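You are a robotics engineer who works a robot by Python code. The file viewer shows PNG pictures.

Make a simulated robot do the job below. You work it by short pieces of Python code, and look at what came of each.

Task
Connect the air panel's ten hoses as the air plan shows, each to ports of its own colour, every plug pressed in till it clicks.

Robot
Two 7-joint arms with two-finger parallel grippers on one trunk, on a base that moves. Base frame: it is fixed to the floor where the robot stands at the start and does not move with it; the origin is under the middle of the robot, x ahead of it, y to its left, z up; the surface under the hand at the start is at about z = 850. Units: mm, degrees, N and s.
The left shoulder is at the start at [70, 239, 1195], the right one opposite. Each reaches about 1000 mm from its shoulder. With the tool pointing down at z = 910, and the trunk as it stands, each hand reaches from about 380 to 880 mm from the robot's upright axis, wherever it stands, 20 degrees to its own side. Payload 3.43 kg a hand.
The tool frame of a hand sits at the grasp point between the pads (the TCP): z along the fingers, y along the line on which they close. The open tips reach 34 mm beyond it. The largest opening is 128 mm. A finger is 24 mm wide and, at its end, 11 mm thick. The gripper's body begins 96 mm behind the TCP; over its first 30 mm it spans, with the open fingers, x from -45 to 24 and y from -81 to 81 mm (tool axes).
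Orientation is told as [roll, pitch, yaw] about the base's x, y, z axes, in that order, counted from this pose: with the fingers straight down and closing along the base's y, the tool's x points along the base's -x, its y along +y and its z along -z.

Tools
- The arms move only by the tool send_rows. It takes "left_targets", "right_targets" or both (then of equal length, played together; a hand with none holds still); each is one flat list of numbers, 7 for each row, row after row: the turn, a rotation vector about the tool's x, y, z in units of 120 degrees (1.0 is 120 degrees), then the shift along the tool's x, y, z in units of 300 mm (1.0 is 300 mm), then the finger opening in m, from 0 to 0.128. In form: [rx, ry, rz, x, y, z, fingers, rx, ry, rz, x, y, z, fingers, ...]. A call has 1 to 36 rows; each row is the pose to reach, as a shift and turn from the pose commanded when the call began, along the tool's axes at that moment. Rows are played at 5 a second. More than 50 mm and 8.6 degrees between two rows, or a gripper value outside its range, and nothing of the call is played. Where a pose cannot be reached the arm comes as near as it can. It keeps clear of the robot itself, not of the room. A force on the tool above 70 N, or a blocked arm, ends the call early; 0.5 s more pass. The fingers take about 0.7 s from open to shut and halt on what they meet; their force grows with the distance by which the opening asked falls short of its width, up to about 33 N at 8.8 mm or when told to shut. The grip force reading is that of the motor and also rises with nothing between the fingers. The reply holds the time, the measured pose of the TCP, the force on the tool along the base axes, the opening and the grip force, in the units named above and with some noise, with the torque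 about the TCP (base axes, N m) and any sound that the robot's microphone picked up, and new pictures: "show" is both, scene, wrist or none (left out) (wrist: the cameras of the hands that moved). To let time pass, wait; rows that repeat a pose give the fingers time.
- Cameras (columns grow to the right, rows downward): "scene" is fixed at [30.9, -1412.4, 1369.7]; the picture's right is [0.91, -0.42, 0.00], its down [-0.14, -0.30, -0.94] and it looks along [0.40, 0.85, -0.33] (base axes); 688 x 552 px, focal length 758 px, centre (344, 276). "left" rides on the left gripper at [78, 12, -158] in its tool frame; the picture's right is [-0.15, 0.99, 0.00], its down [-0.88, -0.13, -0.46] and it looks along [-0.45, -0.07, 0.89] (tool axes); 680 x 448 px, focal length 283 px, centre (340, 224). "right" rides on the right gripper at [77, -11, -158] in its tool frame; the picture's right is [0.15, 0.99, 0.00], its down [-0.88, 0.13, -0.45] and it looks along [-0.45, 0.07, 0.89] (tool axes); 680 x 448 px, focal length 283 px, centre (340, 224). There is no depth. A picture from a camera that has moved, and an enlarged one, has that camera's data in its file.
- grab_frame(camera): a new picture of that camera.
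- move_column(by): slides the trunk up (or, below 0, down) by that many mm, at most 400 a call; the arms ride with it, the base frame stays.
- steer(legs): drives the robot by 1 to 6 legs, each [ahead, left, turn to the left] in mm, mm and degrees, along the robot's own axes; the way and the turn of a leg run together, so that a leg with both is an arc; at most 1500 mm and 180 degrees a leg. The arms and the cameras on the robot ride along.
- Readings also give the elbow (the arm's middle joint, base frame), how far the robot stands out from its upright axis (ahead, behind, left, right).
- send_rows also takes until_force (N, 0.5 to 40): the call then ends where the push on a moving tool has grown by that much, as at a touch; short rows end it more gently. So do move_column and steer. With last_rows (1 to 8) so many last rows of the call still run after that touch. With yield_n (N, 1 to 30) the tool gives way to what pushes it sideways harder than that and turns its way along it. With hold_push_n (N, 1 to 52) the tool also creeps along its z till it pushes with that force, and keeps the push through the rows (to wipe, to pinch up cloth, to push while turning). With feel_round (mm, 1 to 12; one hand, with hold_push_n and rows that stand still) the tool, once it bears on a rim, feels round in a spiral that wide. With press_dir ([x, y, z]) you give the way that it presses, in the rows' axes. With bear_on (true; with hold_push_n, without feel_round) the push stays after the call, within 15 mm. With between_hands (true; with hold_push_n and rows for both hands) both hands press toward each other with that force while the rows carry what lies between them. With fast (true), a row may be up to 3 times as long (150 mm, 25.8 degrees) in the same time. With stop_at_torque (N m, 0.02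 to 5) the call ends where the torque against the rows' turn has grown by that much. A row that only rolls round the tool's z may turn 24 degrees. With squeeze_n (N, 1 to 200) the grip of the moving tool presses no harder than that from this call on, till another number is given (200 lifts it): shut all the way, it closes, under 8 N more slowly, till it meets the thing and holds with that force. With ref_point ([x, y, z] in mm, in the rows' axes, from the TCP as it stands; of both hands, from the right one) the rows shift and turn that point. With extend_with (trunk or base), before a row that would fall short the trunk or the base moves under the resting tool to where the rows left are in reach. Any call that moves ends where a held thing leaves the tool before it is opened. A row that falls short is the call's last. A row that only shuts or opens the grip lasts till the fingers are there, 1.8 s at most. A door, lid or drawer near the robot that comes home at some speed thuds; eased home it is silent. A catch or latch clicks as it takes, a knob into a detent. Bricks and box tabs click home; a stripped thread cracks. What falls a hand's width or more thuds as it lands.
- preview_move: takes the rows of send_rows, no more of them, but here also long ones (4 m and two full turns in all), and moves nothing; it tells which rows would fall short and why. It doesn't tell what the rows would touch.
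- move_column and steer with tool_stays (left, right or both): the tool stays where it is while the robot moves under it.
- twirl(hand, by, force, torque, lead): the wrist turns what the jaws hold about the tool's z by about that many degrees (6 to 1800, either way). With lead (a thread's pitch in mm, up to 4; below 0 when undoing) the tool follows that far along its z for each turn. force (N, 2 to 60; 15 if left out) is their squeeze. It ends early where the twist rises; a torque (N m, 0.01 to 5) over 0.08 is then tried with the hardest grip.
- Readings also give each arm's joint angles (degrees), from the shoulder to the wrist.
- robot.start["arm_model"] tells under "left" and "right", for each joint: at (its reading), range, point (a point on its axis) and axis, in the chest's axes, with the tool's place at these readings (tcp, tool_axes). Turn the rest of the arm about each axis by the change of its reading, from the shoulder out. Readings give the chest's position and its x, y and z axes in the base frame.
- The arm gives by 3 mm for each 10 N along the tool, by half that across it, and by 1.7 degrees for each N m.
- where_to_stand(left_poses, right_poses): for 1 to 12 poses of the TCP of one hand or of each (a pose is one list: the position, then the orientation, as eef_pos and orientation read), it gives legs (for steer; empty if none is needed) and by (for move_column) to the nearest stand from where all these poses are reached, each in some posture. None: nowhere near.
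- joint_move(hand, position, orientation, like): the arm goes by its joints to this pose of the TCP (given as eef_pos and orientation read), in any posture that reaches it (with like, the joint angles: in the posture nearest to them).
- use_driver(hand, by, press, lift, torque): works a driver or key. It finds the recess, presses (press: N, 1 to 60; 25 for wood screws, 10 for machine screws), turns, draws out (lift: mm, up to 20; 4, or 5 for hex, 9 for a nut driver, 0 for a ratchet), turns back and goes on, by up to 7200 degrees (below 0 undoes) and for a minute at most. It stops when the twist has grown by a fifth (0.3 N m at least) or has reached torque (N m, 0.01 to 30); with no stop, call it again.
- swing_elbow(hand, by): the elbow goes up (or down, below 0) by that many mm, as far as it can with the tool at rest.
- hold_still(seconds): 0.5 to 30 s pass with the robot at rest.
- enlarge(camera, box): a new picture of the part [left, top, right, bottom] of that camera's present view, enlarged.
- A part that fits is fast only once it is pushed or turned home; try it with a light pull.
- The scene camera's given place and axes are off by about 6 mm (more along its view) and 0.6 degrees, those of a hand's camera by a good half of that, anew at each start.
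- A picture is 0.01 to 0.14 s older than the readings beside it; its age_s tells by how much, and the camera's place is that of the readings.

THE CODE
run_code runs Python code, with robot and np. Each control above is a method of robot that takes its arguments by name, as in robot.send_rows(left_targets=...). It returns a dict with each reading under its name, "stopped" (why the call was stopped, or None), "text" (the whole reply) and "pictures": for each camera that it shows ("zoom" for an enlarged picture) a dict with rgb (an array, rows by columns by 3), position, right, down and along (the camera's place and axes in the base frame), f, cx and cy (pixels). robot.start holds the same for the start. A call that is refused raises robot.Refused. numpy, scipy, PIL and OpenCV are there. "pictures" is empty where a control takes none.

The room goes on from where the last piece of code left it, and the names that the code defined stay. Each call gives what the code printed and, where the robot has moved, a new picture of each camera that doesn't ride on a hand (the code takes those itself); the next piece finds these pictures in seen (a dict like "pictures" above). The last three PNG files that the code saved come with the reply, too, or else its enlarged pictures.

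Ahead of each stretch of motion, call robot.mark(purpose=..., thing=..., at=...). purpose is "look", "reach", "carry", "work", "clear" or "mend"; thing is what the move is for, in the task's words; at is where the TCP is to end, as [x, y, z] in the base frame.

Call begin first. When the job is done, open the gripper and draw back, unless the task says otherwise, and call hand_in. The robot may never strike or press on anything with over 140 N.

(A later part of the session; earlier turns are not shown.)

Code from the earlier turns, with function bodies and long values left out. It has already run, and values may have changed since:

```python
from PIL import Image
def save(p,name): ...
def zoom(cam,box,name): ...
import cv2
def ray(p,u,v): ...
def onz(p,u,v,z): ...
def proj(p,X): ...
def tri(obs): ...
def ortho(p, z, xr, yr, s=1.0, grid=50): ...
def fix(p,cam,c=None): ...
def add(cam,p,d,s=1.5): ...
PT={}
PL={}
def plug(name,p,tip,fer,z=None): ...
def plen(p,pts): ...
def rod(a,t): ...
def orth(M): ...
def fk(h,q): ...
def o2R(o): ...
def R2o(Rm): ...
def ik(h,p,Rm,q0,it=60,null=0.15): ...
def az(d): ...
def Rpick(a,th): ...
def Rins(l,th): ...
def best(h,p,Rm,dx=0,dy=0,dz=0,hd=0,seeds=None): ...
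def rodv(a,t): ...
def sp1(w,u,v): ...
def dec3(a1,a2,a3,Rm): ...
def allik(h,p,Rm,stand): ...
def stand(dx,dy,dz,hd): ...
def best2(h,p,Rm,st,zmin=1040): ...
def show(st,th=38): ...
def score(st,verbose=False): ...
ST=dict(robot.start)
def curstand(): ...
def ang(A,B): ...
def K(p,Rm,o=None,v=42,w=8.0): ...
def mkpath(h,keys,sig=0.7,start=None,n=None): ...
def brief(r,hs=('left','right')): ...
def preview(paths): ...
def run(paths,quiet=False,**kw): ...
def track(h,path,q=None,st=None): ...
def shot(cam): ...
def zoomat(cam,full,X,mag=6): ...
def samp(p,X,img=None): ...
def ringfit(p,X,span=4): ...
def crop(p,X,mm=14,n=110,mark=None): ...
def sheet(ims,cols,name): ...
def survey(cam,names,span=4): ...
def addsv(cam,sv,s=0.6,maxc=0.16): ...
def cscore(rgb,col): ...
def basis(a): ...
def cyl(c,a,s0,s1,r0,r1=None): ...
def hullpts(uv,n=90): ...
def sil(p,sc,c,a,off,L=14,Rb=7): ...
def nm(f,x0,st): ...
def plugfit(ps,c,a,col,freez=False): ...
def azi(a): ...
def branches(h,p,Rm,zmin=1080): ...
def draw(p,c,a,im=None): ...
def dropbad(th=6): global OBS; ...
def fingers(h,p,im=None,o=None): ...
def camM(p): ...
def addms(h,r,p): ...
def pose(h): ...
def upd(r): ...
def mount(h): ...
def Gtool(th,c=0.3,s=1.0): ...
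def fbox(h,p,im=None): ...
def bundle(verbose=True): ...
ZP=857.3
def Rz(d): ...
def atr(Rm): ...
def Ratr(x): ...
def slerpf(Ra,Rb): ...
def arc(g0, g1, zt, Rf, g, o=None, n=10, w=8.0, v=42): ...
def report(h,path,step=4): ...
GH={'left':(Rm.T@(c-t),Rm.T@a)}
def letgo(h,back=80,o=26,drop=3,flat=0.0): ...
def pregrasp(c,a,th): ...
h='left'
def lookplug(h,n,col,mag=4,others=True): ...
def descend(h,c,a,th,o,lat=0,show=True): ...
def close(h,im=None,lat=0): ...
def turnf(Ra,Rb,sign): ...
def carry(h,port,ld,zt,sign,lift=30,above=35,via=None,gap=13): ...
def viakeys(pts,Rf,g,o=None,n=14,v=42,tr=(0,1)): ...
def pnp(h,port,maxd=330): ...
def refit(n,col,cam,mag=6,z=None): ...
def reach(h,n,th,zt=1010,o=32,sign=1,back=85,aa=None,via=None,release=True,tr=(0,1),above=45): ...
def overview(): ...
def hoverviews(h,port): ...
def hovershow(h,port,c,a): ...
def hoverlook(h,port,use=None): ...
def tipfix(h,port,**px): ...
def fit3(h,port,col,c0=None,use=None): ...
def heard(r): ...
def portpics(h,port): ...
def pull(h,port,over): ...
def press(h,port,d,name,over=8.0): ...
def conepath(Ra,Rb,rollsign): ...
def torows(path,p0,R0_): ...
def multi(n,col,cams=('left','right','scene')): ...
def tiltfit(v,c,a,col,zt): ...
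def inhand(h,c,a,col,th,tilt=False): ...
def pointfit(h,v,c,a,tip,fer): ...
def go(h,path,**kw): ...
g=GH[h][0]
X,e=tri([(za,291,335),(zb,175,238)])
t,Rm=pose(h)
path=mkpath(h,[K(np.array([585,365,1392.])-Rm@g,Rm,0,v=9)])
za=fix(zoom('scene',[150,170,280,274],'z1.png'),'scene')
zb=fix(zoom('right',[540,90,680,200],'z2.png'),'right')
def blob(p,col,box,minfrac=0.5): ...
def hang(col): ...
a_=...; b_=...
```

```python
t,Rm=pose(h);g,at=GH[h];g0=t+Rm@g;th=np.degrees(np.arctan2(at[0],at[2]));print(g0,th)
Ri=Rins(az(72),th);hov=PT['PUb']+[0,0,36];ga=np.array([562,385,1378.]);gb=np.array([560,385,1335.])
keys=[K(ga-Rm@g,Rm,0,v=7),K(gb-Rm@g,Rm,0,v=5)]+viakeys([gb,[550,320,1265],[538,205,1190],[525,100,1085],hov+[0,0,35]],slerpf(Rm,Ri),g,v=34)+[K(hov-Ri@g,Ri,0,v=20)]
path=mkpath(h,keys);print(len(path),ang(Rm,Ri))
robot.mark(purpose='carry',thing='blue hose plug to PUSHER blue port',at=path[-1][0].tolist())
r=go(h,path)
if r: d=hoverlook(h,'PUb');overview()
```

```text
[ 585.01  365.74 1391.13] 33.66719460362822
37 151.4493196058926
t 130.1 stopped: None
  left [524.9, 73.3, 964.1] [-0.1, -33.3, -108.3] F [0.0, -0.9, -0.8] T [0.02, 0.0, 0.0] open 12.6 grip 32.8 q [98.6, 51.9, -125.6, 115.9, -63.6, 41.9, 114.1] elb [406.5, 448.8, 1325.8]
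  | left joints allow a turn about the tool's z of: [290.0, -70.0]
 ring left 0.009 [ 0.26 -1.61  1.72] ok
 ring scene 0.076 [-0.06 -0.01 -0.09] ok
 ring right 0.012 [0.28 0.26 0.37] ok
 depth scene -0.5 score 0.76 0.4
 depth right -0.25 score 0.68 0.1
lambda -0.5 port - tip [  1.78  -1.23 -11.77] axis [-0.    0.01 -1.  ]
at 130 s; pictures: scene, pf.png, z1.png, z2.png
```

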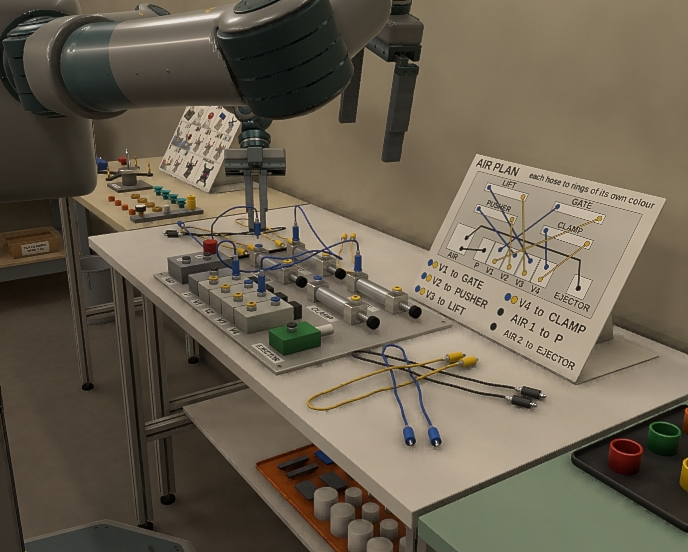

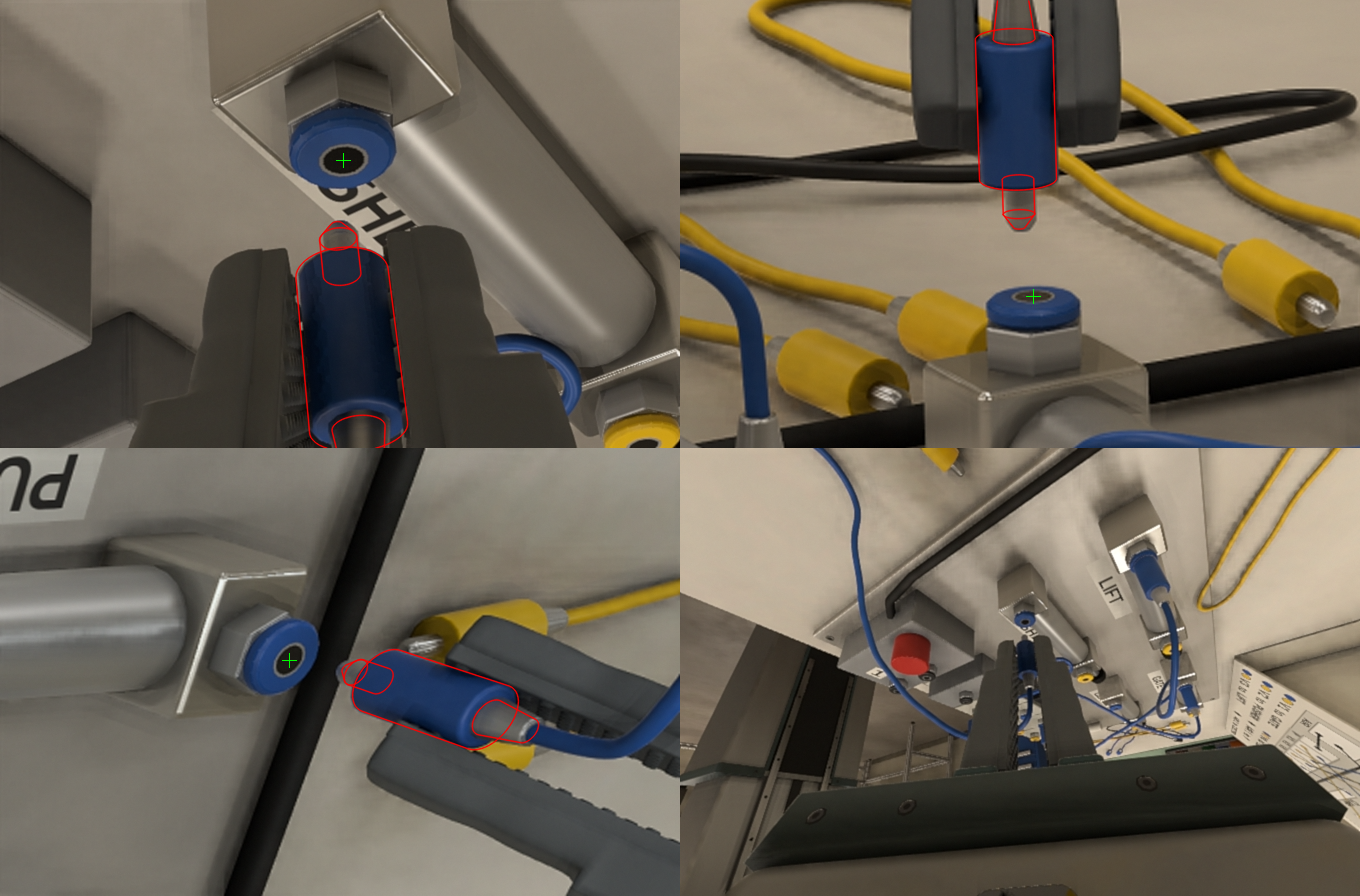

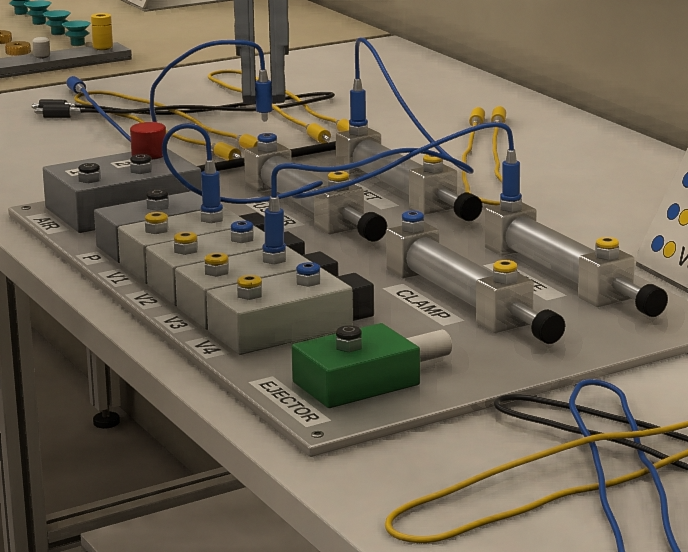

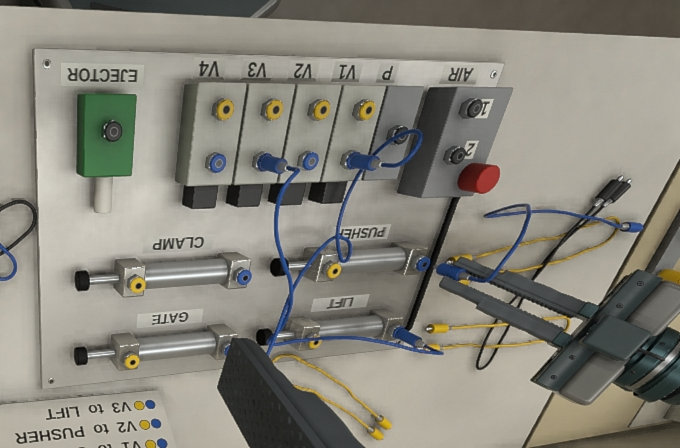

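```python
press(h,'PUb',d,'blue hose plug into PUSHER blue port')
za=fix(zoom('scene',[160,205,230,261],'z1.png'),'scene');zb=fix(zoom('right',[600,110,680,163],'z2.png'),'right')
```

```text
press: stopped None sank 21.9 of 21.3 F [-1.7, 2.4, 20.2] ['heard: snap']
pull: F [-0.7, -0.7, -5.5] rose -0.6 []
at 134 s; pictures: scene, pf.png, z1.png, z2.png
```

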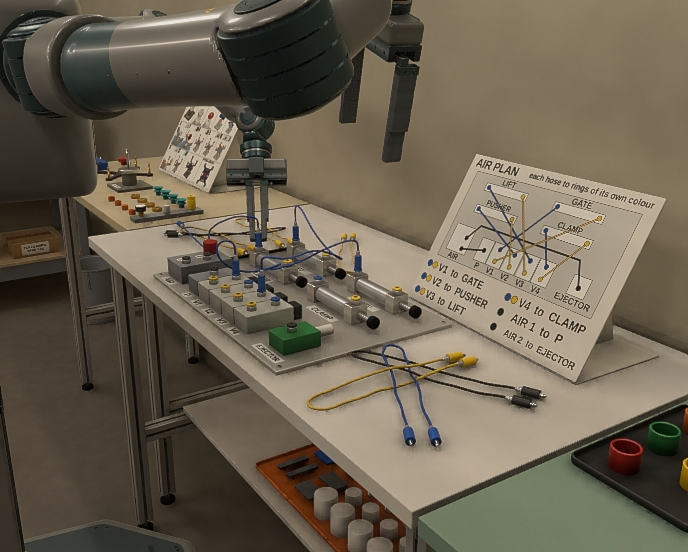

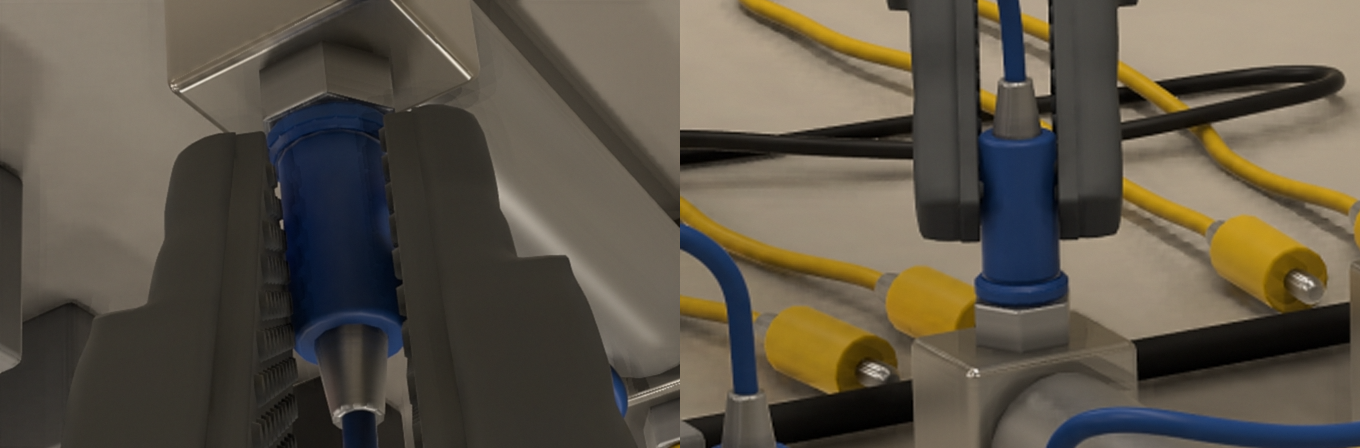

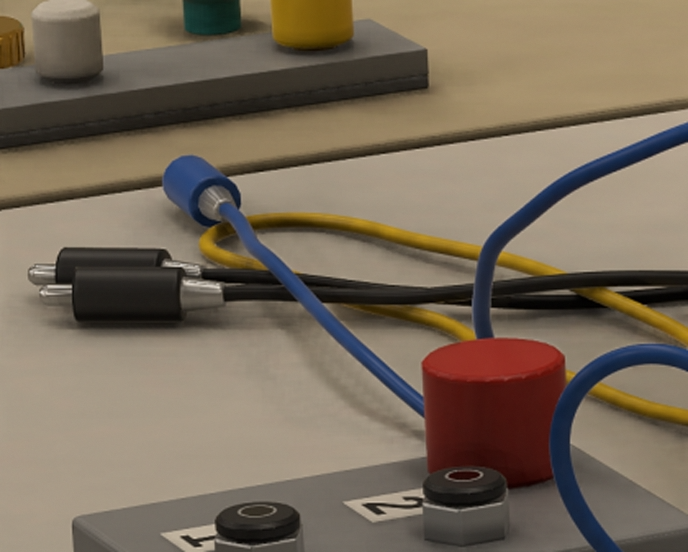

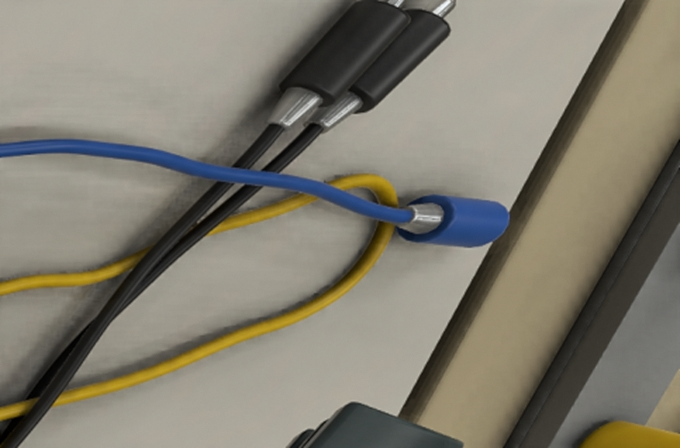

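```python
f_,e=tri([(za,226,209),(zb,412,216)]);print(f_,e)
c,a,s=plugfit([za,zb],np.r_[f_[:2]+az(85)[:2]*22,ZP],az(85),'B',True);print(c,a,azi(a),s)
PL['B1a']=(np.r_[c[:2],ZP],az(azi(a)))
for TH in (38,42,46):
    path,pg=reach(h,'B1a',TH,zt=1010,o=32);txt=preview({h:path+[(pg+[0,0,-3],path[-1][1],20)]});print(TH,len(path),txt,branches(h,pg,path[-1][1]))
```

```text
[445.88 424.5  857.73] [1.2, 1.2]
[444.77 446.39 856.81] [-0.03  1.   -0.06] 91.6 0.5012035369873047
38 20 every row is in reach  6 [  75   61 -122  120 -137  107  165]   ||   11 [  81   59 -131  120   45 -104  -11]
42 19 every row is in reach  9 [  70   65 -114  121 -139  106  160]   ||   14 [  85   61 -133  121   46  -99  -13]
46 19 every row is in reach 13 [  73   67 -115  122 -137  101  159]   ||   16 [  81   66 -126  122   45  -98  -18]
at 134 s; pictures: scene
```

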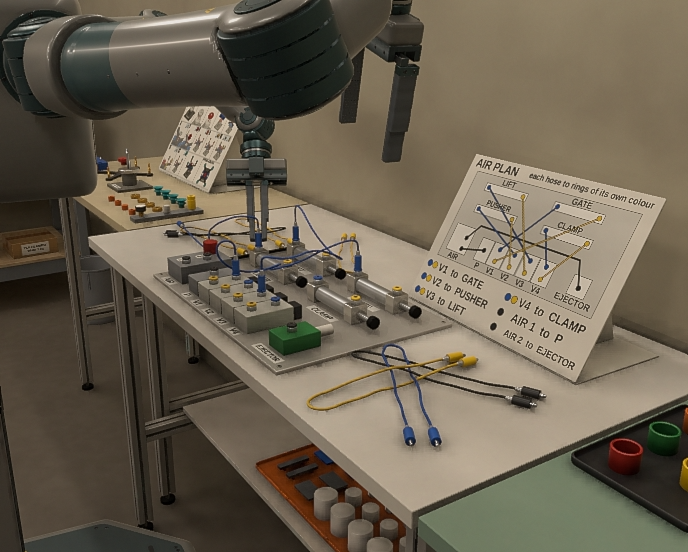

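```python
TH=40;path,pg=reach(h,'B1a',TH,zt=1020,o=32,aa=86)
robot.mark(purpose='reach',thing='second plug of the PUSHER blue hose',at=pg.tolist())
r=go(h,path);c,a=lookplug(h,'B1a','B');overview()
```

```text
t 138.1 stopped: None
  left [441.7, 416.3, 911.6] [0.1, 49.6, -93.7] F [0.6, 0.2, 0.9] T [-0.01, 0.03, -0.01] open 31.7 grip 0.1 q [81.5, 64.2, -126.2, 128.3, -138.7, 107.2, 163.0] elb [324.9, 503.5, 1252.5]
  | left joints allow a turn about the tool's z of: [340.0, -10.0]
B1a was [444.77 446.39 857.3 ] 91.6 now [445.61 445.66 857.3 ] 91.5 score 0.58
at 138 s; pictures: scene, pf.png, z1.png, z2.png
```

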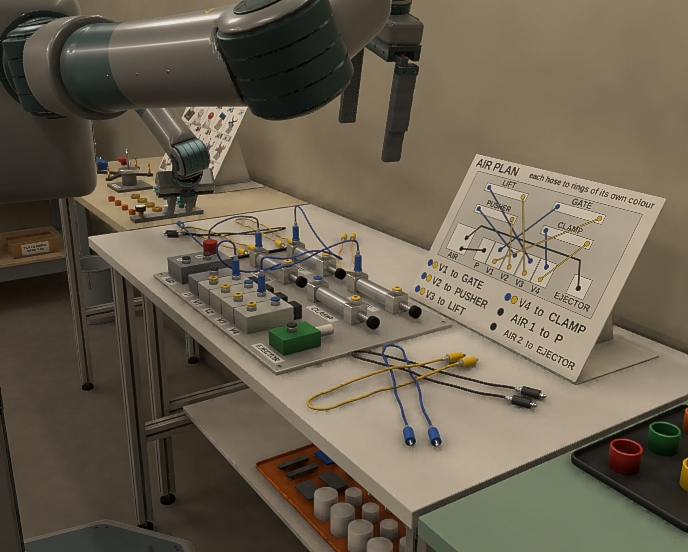

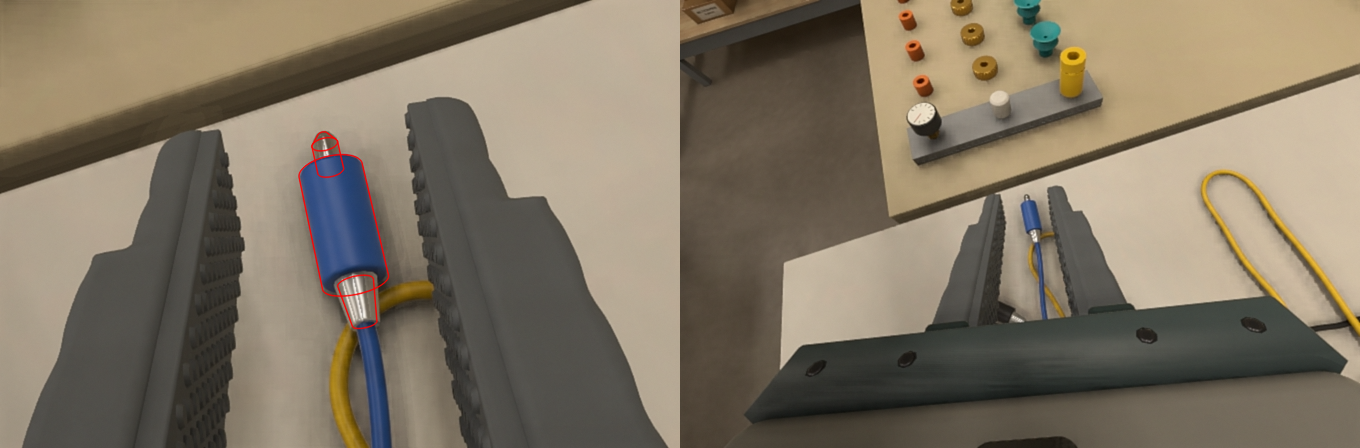

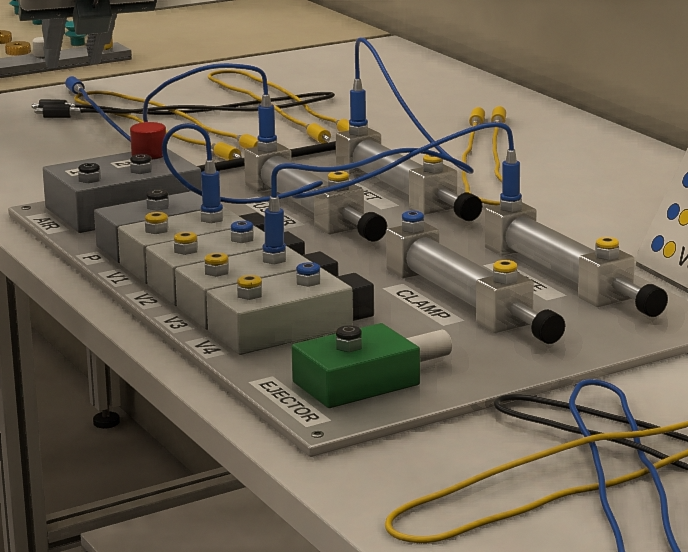

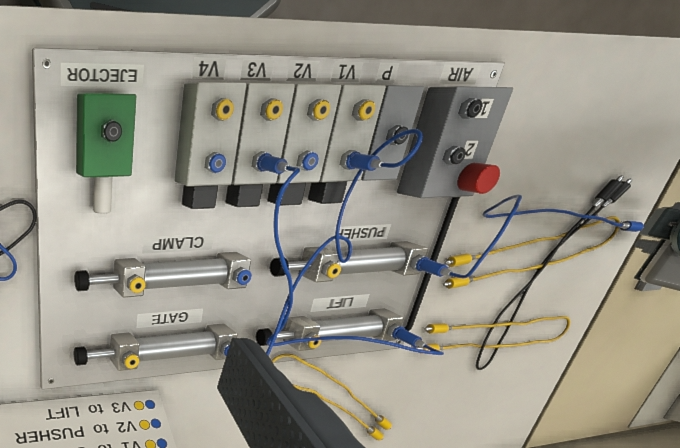

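```python
descend(h,c,az(87),TH,23)
im=inhand(h,c,a,'B',TH);close(h,im)
import shutil;shutil.copy('pf.png','pg.png')
if 11<ST[h+'_opening']<14:
    path=carry(h,'V2b',30,0,-1,lift=35,via=[[465,330,1060],[490,120,1170],[465,-70,1120]],above=45)
    robot.mark(purpose='carry',thing='blue hose plug to V2 blue port',at=path[-1][0].tolist())
    r=go(h,path)
    if r: d=hoverlook(h,'V2b');zoom('scene',[150,190,430,414],'z1.png')
```

```text
down: stopped [-0.41  0.15 -1.12] F [0.1, 0.5, 0.4] C1 z 849.6
tilt fit -0.0 0.59 flat score 0.65
in tool [-5.89  0.48 30.78] [ 0.64 -0.08  0.76]
closed 12.2 33.2 [-0.3, -0.9, 0.2]
t 147.5 stopped: None
  left [452.2, -137.1, 956.7] [0.2, -39.6, -150.1] F [-0.4, 0.8, -0.2] T [-0.04, 0.05, -0.01] open 12.5 grip 33.1 q [76.6, 23.3, -97.3, 105.7, -66.9, 67.7, 103.7] elb [515.6, 267.2, 1201.3]
  | left joints allow a turn about the tool's z of: [280.0, -120.0]
 ring left 0.332 [-0.1   0.17  0.02] BAD
 ring scene 0.314 [ 0.01 -0.04 -0.09] BAD
 ring right 0.51 [-0.2   0.12  0.09] BAD
 depth scene 0.75 score 0.57 -0.02
 depth right 1.75 score 0.2 -0.14
lambda 1.0 port - tip [ -1.29   0.46 -12.05] axis [ 0.01  0.   -1.  ]
at 147 s; pictures: scene, pg.png, pf.png, z1.png
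```

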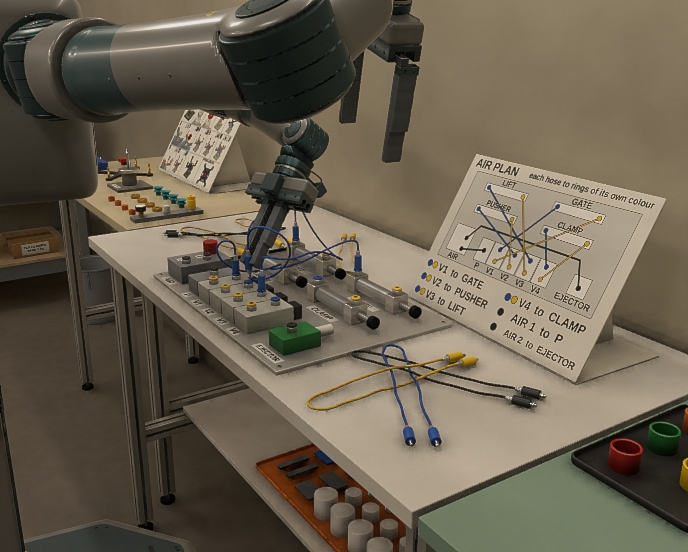

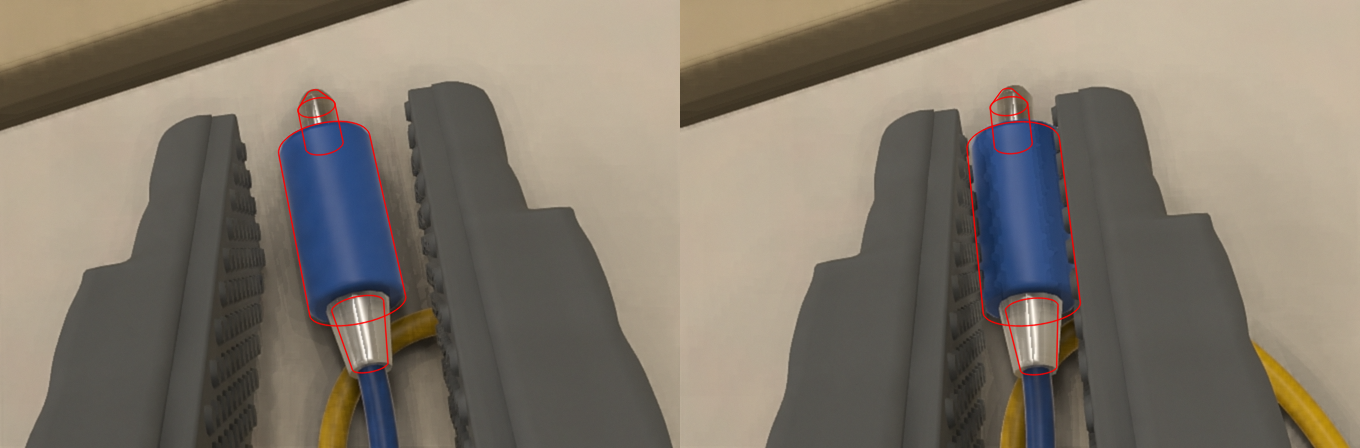

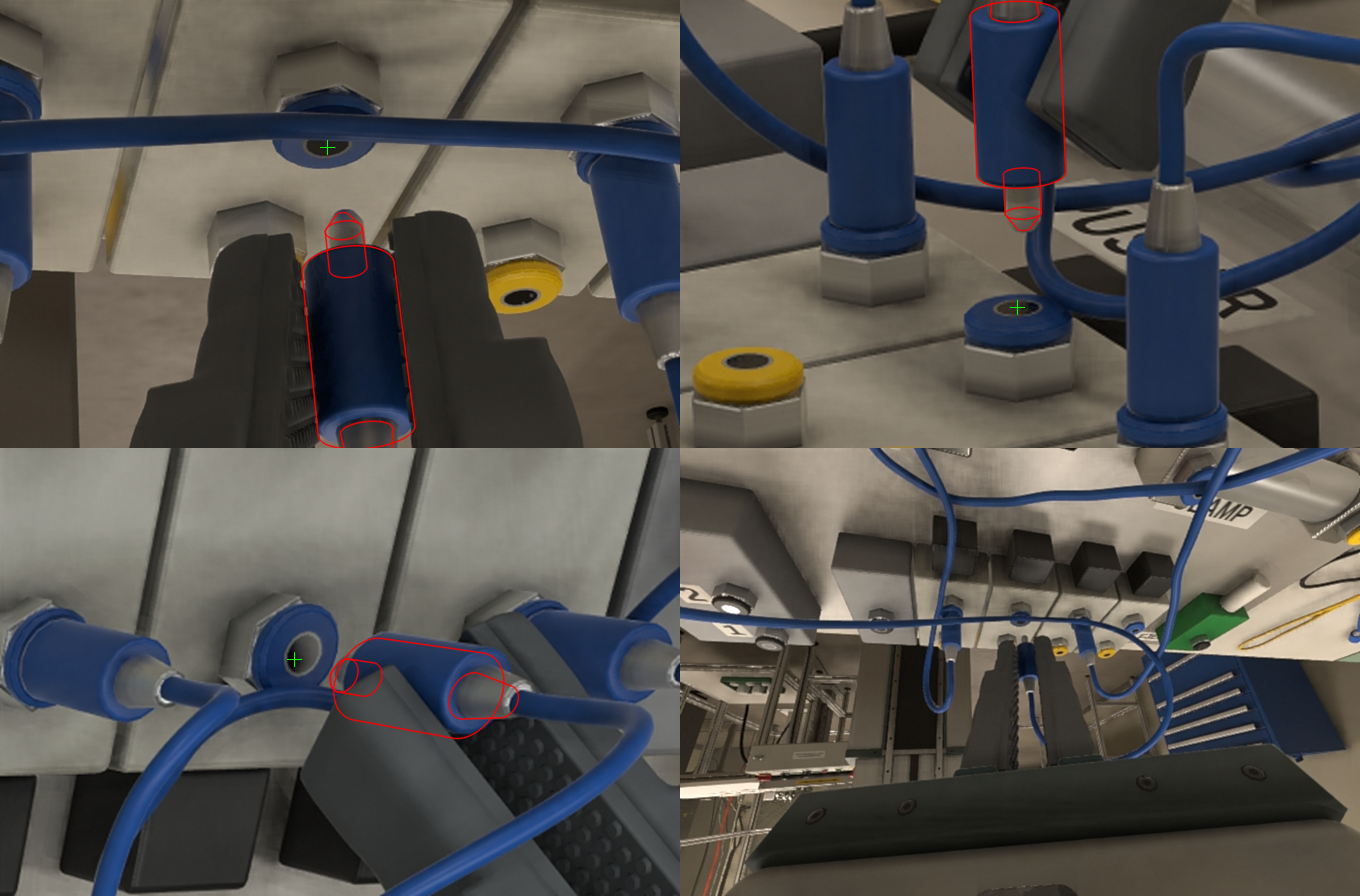

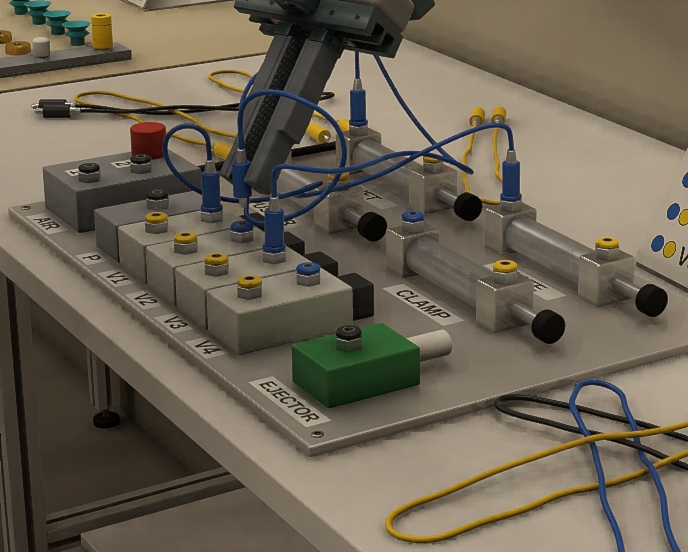

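```python
press(h,'V2b',d,'blue hose plug into V2 blue port');overview()
```

```text
press: stopped None sank 17.7 of 21.5 F [-2.1, 2.4, 24.1] []
at 150 s; pictures: scene, pf.png, z1.png, z2.png
```

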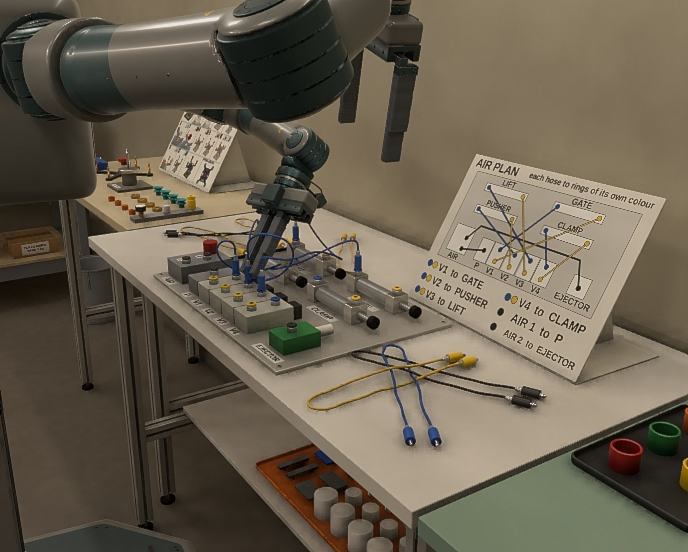

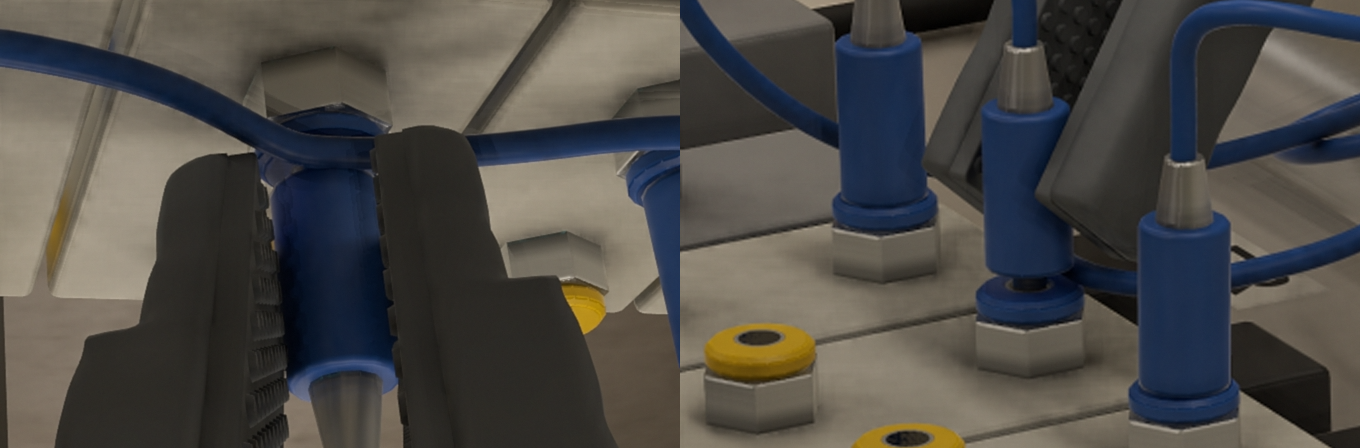

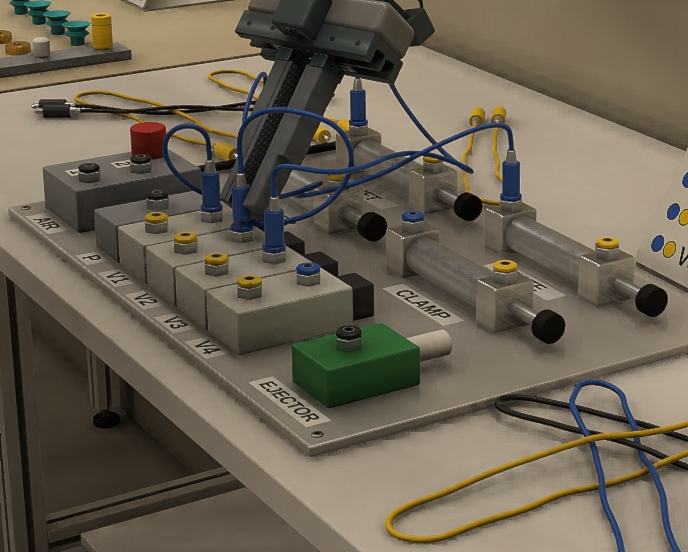

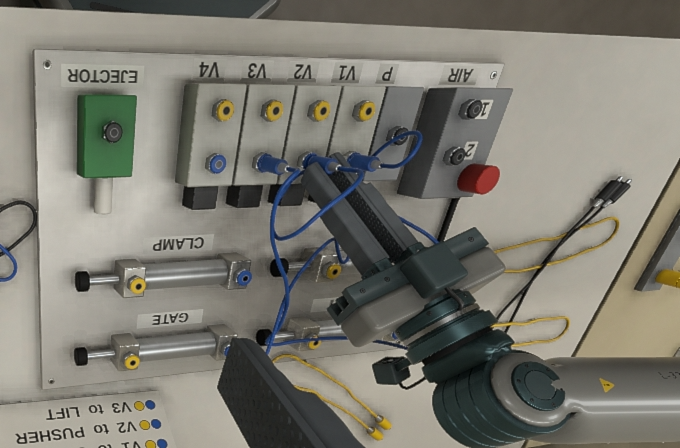

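```python
t,Rm=pose(h);l=az(30);u=np.array([0,0,1.]);b=11.8   # the command is this much deeper than the hand
rel=[u*(b*.6),u*(b+3),u*(b+7),u*(b+7)+l*4,u*(b+6.5)+l*9,u*(b+4)+l*14,u*(b+2)+l*19,u*(b+8)+l*17,u*(b+13)+l*8,u*(b+14)]
robot.mark(purpose='mend',thing='blue hose caught under its plug at V2 blue',at=(t+u*14).tolist())
r=run({h:[(t+x-l*0.6,Rm,0) for x in rel]},until_force=None)
d=hoverlook(h,'V2b')
```

```text
t 152.6 stopped: None
  left [450.4, -135.0, 953.7] [0.2, -39.5, -150.0] F [-0.7, -0.2, -0.5] T [0.02, -0.03, 0.0] open 12.5 grip 33.0 q [76.3, 23.4, -97.3, 106.0, -67.4, 67.5, 104.0] elb [513.5, 266.8, 1196.9]
  | left joints allow a turn about the tool's z of: [280.0, -110.0]
 ring left 0.011 [-0.72  0.1   0.91] ok
 ring scene 0.137 [ 0.02 -0.04 -0.09] BAD
 ring right 0.043 [-0.5   0.72  0.56] ok
 depth scene 0.0 score 0.45 -0.02
 depth right 0.0 score 0.5 -0.09
lambda 0.0 port - tip [ 0.33 -0.5  -9.31] axis [ 0.01  0.   -1.  ]
at 153 s; pictures: scene, pf.png
```

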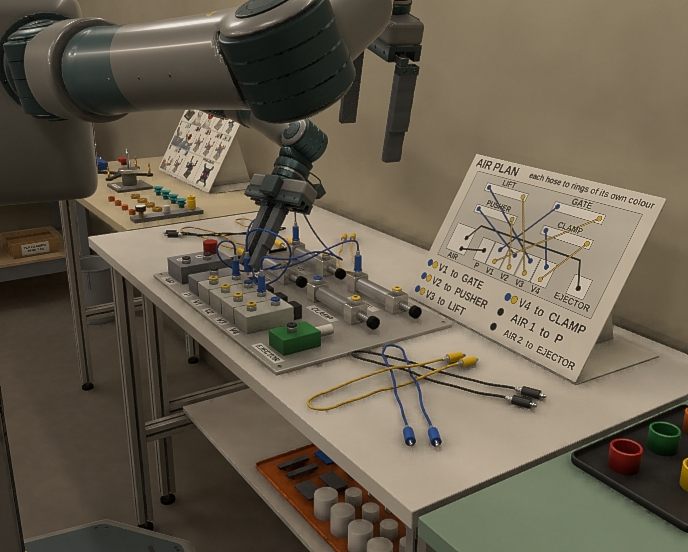

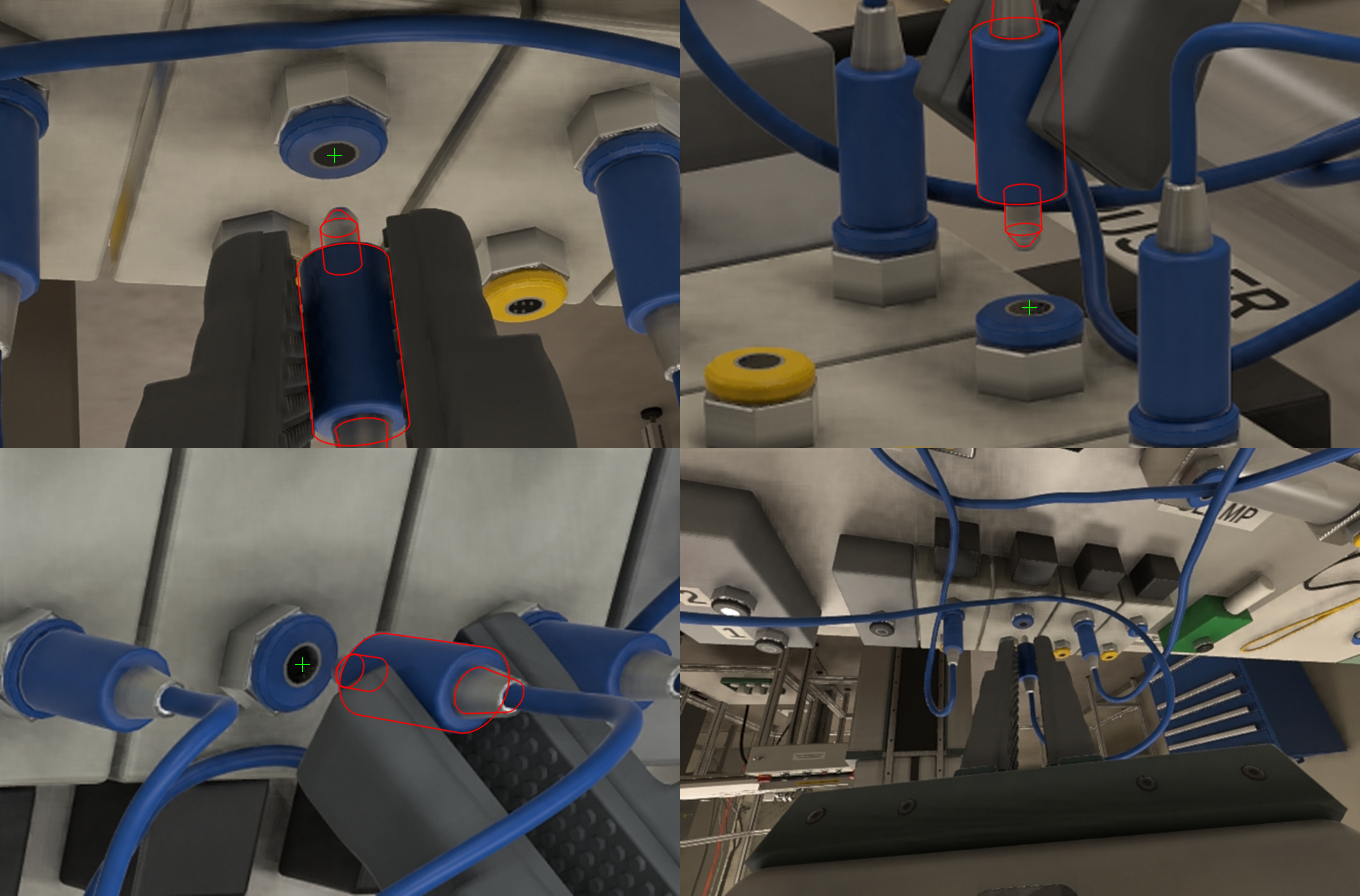

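```python
press(h,'V2b',d,'blue hose plug into V2 blue port',over=8.5);overview()
```

```text
press: stopped None sank 18.8 of 18.8 F [-0.6, 3.3, 18.5] ['heard: snap']
pull: F [-2.2, 0.1, -9.4] rose 0.3 []
at 156 s; pictures: scene, pf.png, z1.png, z2.png
```

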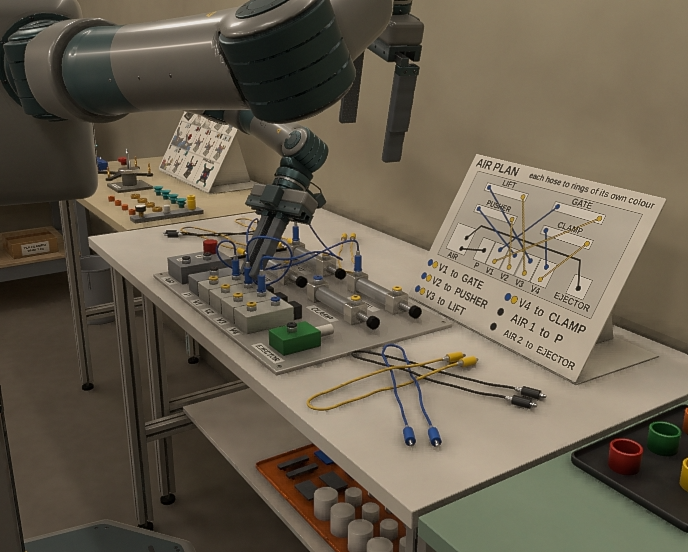

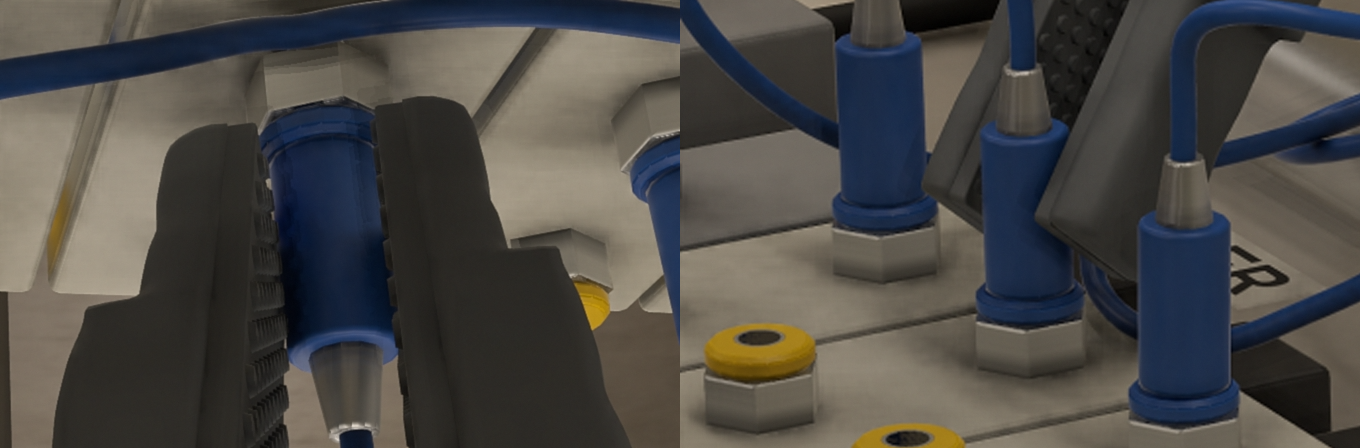

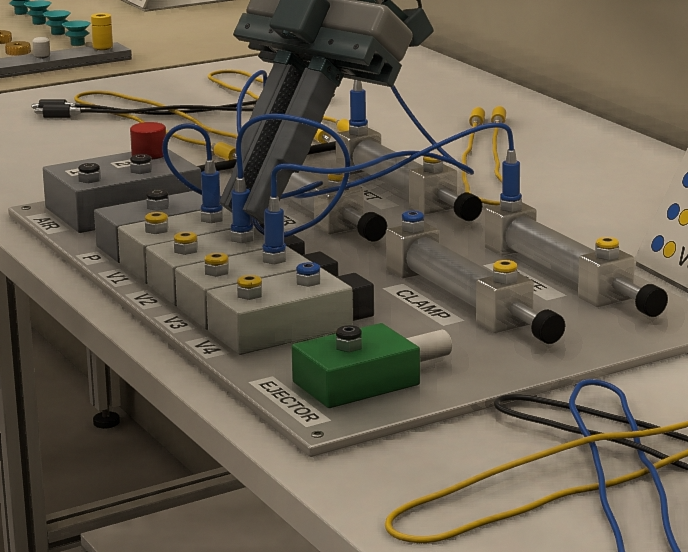

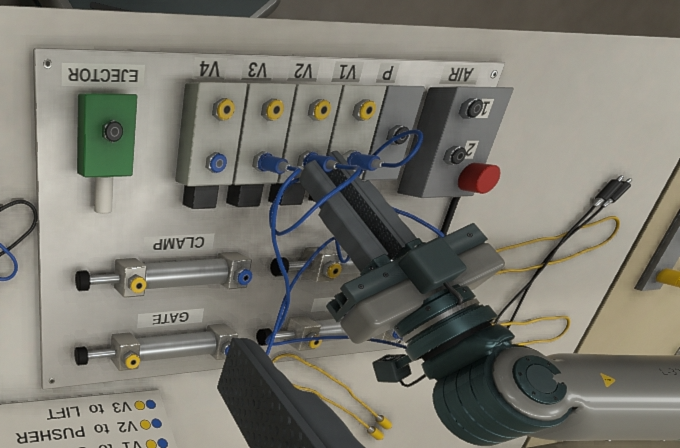

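```python
for n in ('Y4a','Y4b','B4a','B4b','K2a'): v=refit(n,n[0],'right')
vY=fix(zoomat('right',shot('right'),PL['Y4a'][0],8),'right');im=draw(vY,*PL['Y4a']);draw(vY,*PL['Y4b'],im);Image.fromarray(im).save('pf.png')
zoom('right',[110,10,330,220],'z2.png')
for n in ['Y4a','Y4b','B4a','B4b','K2a']:
    c,a=PL[n];Rm=Rpick(a,40);print(n,branches('right',c-Rm@Gtool(40),Rm))
for d_ in (-130,-110,-90,-60,-30,20,45):
    Rm=Rpick(az(d_),40);print('free',d_,branches('right',np.array([560,-620,857])-Rm@Gtool(40),Rm))
for n in ['V4y','V4b','CLb','CLy','EJ','A2']:
    for d_ in (30,0,-30,-60):
        Rm=Rins(az(d_),38);print(n,d_,branches('right',PT[n]+[0,0,14]-Rm@Gtool(38),Rm))
print(ST['right_joint angles'])
```

```text
Y4a right [ 651.26 -502.83  857.3 ] 4.4 0.59
Y4b right [ 660.81 -525.91  857.3 ] 9.6 0.56
B4a right [ 470.4 -675.9  857.3] -112.6 0.76
B4b right [ 499.15 -690.45  857.3 ] -111.5 0.76
K2a right [ 682.64 -647.57  857.3 ] -47.0 0.28
Y4a -   ||   25 [ 45  70 -82 118   4 -45 -99]
Y4b 10 [   7   62  -29  113 -154   40   40]   ||   30 [  36   72  -70  113   12  -34 -111]
B4a  3 [  74   58 -112  105 -121  108  168]   ||   14 [  85   55 -128  105   65 -100   -8]
B4b  7 [  78   56 -117  100 -120  104  164]   ||   14 [  84   54 -125  100   64 -100  -14]
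K2a  7 [  90   54 -135  105 -156   72  133]   ||   36 [  67   60 -102  105   18  -78  -64]
free -130  2 [  75   43 -108   78 -105  110  169]   ||   15 [  85   39 -127   78   86  -99   -9]
free -110  7 [  78   45 -115   93 -115  106  165]   ||   16 [  86   42 -128   93   71  -99  -12]
free -90 12 [  81   48 -122  106 -128  102  159]   ||   16 [  85   46 -128  106   55  -99  -18]
free -60 10 [  84   56 -132  121 -154   94  147]   ||   19 [  79   58 -125  121   24  -96  -37]
free -30 -   ||   17 [ 39  76 -83 126  -1 -73 -72]
free 20 24 [ -35   82   -3  110 -140    8   29]   ||   33 [  4  89 -49 110 -27  -7 -78]
free 45 49 [  38   86  -79   95  -20   26 -101]   ||   43 [-19  72  -3  95 121 -39 108]
V4y 30 27 [  87   21 -115  110  -70   87   55]   ||   27 [  87   21 -115  110  110  -87 -125]
V4y 0 32 [  83   33 -109  111  -67   80   71]   ||   32 [  83   33 -109  111  113  -80 -109]
V4y -30 27 [ 72  47 -96 117 -71  74  93]   ||   27 [ 72  47 -96 117 109 -74 -87]
V4y -60 17 [ 68  59 -95 127 -80  56 117]   ||   17 [ 68  59 -95 127 100 -56 -63]
V4b 30 27 [  89   18 -117  102  -67   88   47]   ||   27 [  89   18 -117  102  113  -88 -133]
V4b 0 33 [  85   30 -112  102  -63   81   65]   ||   33 [  85   30 -112  102  117  -81 -115]
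V4b -30 35 [ 72  44 -93 109 -69  78  89]   ||   35 [ 72  44 -93 109 111 -78 -91]
V4b -60 24 [ 69  55 -93 119 -76  59 113]   ||   24 [ 69  55 -93 119 104 -59 -67]
CLb 30 22 [  92    3 -125   72  -56   91   29]   ||   21 [  90    4 -120   72  121  -93 -149]
CLb 0 28 [  88   14 -116   74  -53   87   51]   ||   28 [  88   14 -116   74  127  -87 -129]
CLb -30 40 [  83   27 -107   85  -55   75   77]   ||   39 [  83   27 -107   85  125  -75 -103]
CLb -60 44 [ 72  40 -91 100 -70  64 109]   ||   44 [ 72  40 -91 100 110 -64 -71]
CLy 30 21 [  93   16 -126   78  -62   91   23]   ||   17 [  88   19 -116   78  111  -98 -154]
CLy 0 26 [  90   25 -120   75  -54   89   41]   ||   26 [  90   25 -120   75  126  -89 -139]
CLy -30 34 [  85   37 -110   81  -54   81   64]   ||   34 [  85   37 -110   81  126  -81 -116]
CLy -60 47 [ 77  50 -98  94 -60  67  92]   ||   44 [ 72  50 -90  94 116 -71 -86]
EJ 30 25 [  90   32 -120  110  -73   89   42]   ||   25 [  90   32 -120  110  107  -89 -138]
EJ 0 29 [  85   44 -112  106  -67   85   57]   ||   29 [  85   44 -112  106  113  -85 -123]
EJ -30 34 [  84   55 -112  109  -63   73   73]   ||   34 [  84   55 -112  109  117  -73 -107]
EJ -60 27 [ 57  68 -79 117 -72  69  98]   ||   27 [ 57  68 -79 117 108 -69 -82]
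A2 30  9 [ 73 -14 -96  73 -73 103  60]   ||    9 [  73  -14  -96   73  107 -103 -120]
A2 0 20 [ 70  -2 -91  84 -72  90  86]   ||   20 [ 70  -2 -91  84 108 -90 -94]
A2 -30 32 [ 70   9 -92  99 -76  70 114]   ||   32 [ 70   9 -92  99 104 -70 -66]
A2 -60 20 [  61   18  -86  116 -100   63  152]   ||   28 [  77   17 -104  116   86  -44  -26]
[100.1, 71.5, -73.5, 118.1, -65.2, 100.1, -127.9]
at 156 s; pictures: pf.png, z2.png
```

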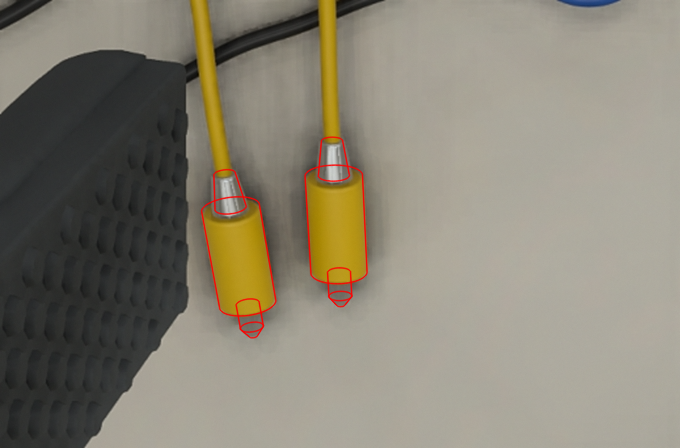

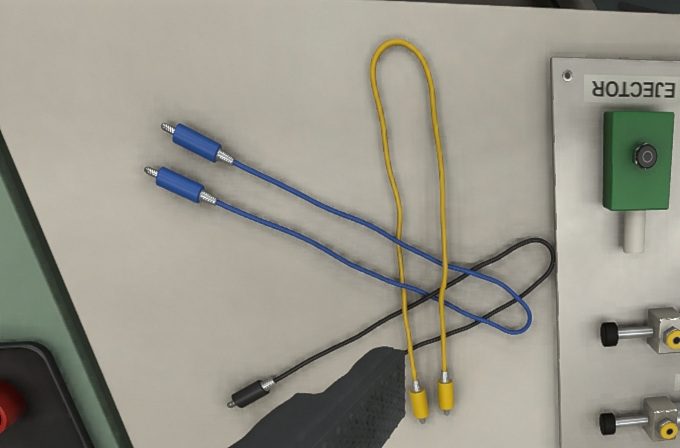

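```python
def simjoint(h,tgt,Rm,sg,like=None):
    ch,C=curstand();q0=np.array(ST[h+'_joint angles']);Q,E,mg=allik(h,tgt,Rm,curstand())
    k=(Q[:,5]*sg>0)&(E[:,2]>1150)&(Q[:,1]<90)&(Q[:,2]<0);q1_=Q[np.argmax(np.where(k,mg-0.1*np.abs(Q-q0).max(1),-999))];print(q1_)
    p0=pose(h)[0];u=(tgt-p0)/np.linalg.norm(tgt-p0)
    for t in np.linspace(0,1,9):
        p,Rt,P,A=fk(h,q0+t*(q1_-q0));tip=C@(p+Rt[:,2]*34)+ch;p=C@p+ch;P=P@C.T+ch;d=p-p0;s_=np.clip(d@u,0,np.linalg.norm(tgt-p0))
        print(round(t,2),np.round(tip),'dev',round(np.linalg.norm(d-s_*u)),'elb',np.round(P[3]),'wr',np.round(P[5]))
    return q1_
c,a=PL['Y4a'];TH=38;pg,pre,Rp=pregrasp(c,a,TH);tgt=pre-a*30+[0,0,90]
qY=simjoint('right',tgt,Rp,-1)
first,st,keys=letgo('left',110,drop=3.5);RparkL=Ratr([-108,47,180]);parkL=np.array([600,120,1160.])
keys+=[K((keys[-1]['p']+parkL)/2+[0,0,15],slerpf(st[1],RparkL)(0.5),80),K(parkL,RparkL,128)]
pathL=first+mkpath('left',keys,start=st);print(len(pathL),preview({'left':pathL}))
```

```text
[ 102.09   78.39 -135.24  134.77    6.59  -48.92  -88.73]
0.0 [ 505. -467. 1204.] dev 6 elb [ 280. -750. 1335.] wr [ 504. -533. 1465.]
0.12 [ 502. -386. 1191.] dev 73 elb [ 275. -752. 1330.] wr [ 510. -527. 1422.]
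0.25 [ 505. -321. 1197.] dev 130 elb [ 270. -755. 1326.] wr [ 511. -523. 1377.]
0.38 [ 527. -280. 1210.] dev 166 elb [ 265. -757. 1321.] wr [ 506. -520. 1333.]
0.5 [ 567. -270. 1214.] dev 181 elb [ 259. -759. 1316.] wr [ 496. -519. 1290.]
0.62 [ 614. -292. 1192.] dev 177 elb [ 252. -762. 1311.] wr [ 480. -519. 1248.]
0.75 [ 651. -344. 1140.] dev 150 elb [ 245. -764. 1306.] wr [ 459. -520. 1210.]
0.88 [ 656. -419. 1063.] dev 92 elb [ 238. -766. 1301.] wr [ 433. -521. 1175.]
1.0 [ 616. -506.  978.] dev 0 elb [ 229. -769. 1297.] wr [ 403. -522. 1144.]
14 every row is in reach
at 156 s; pictures: scene
```

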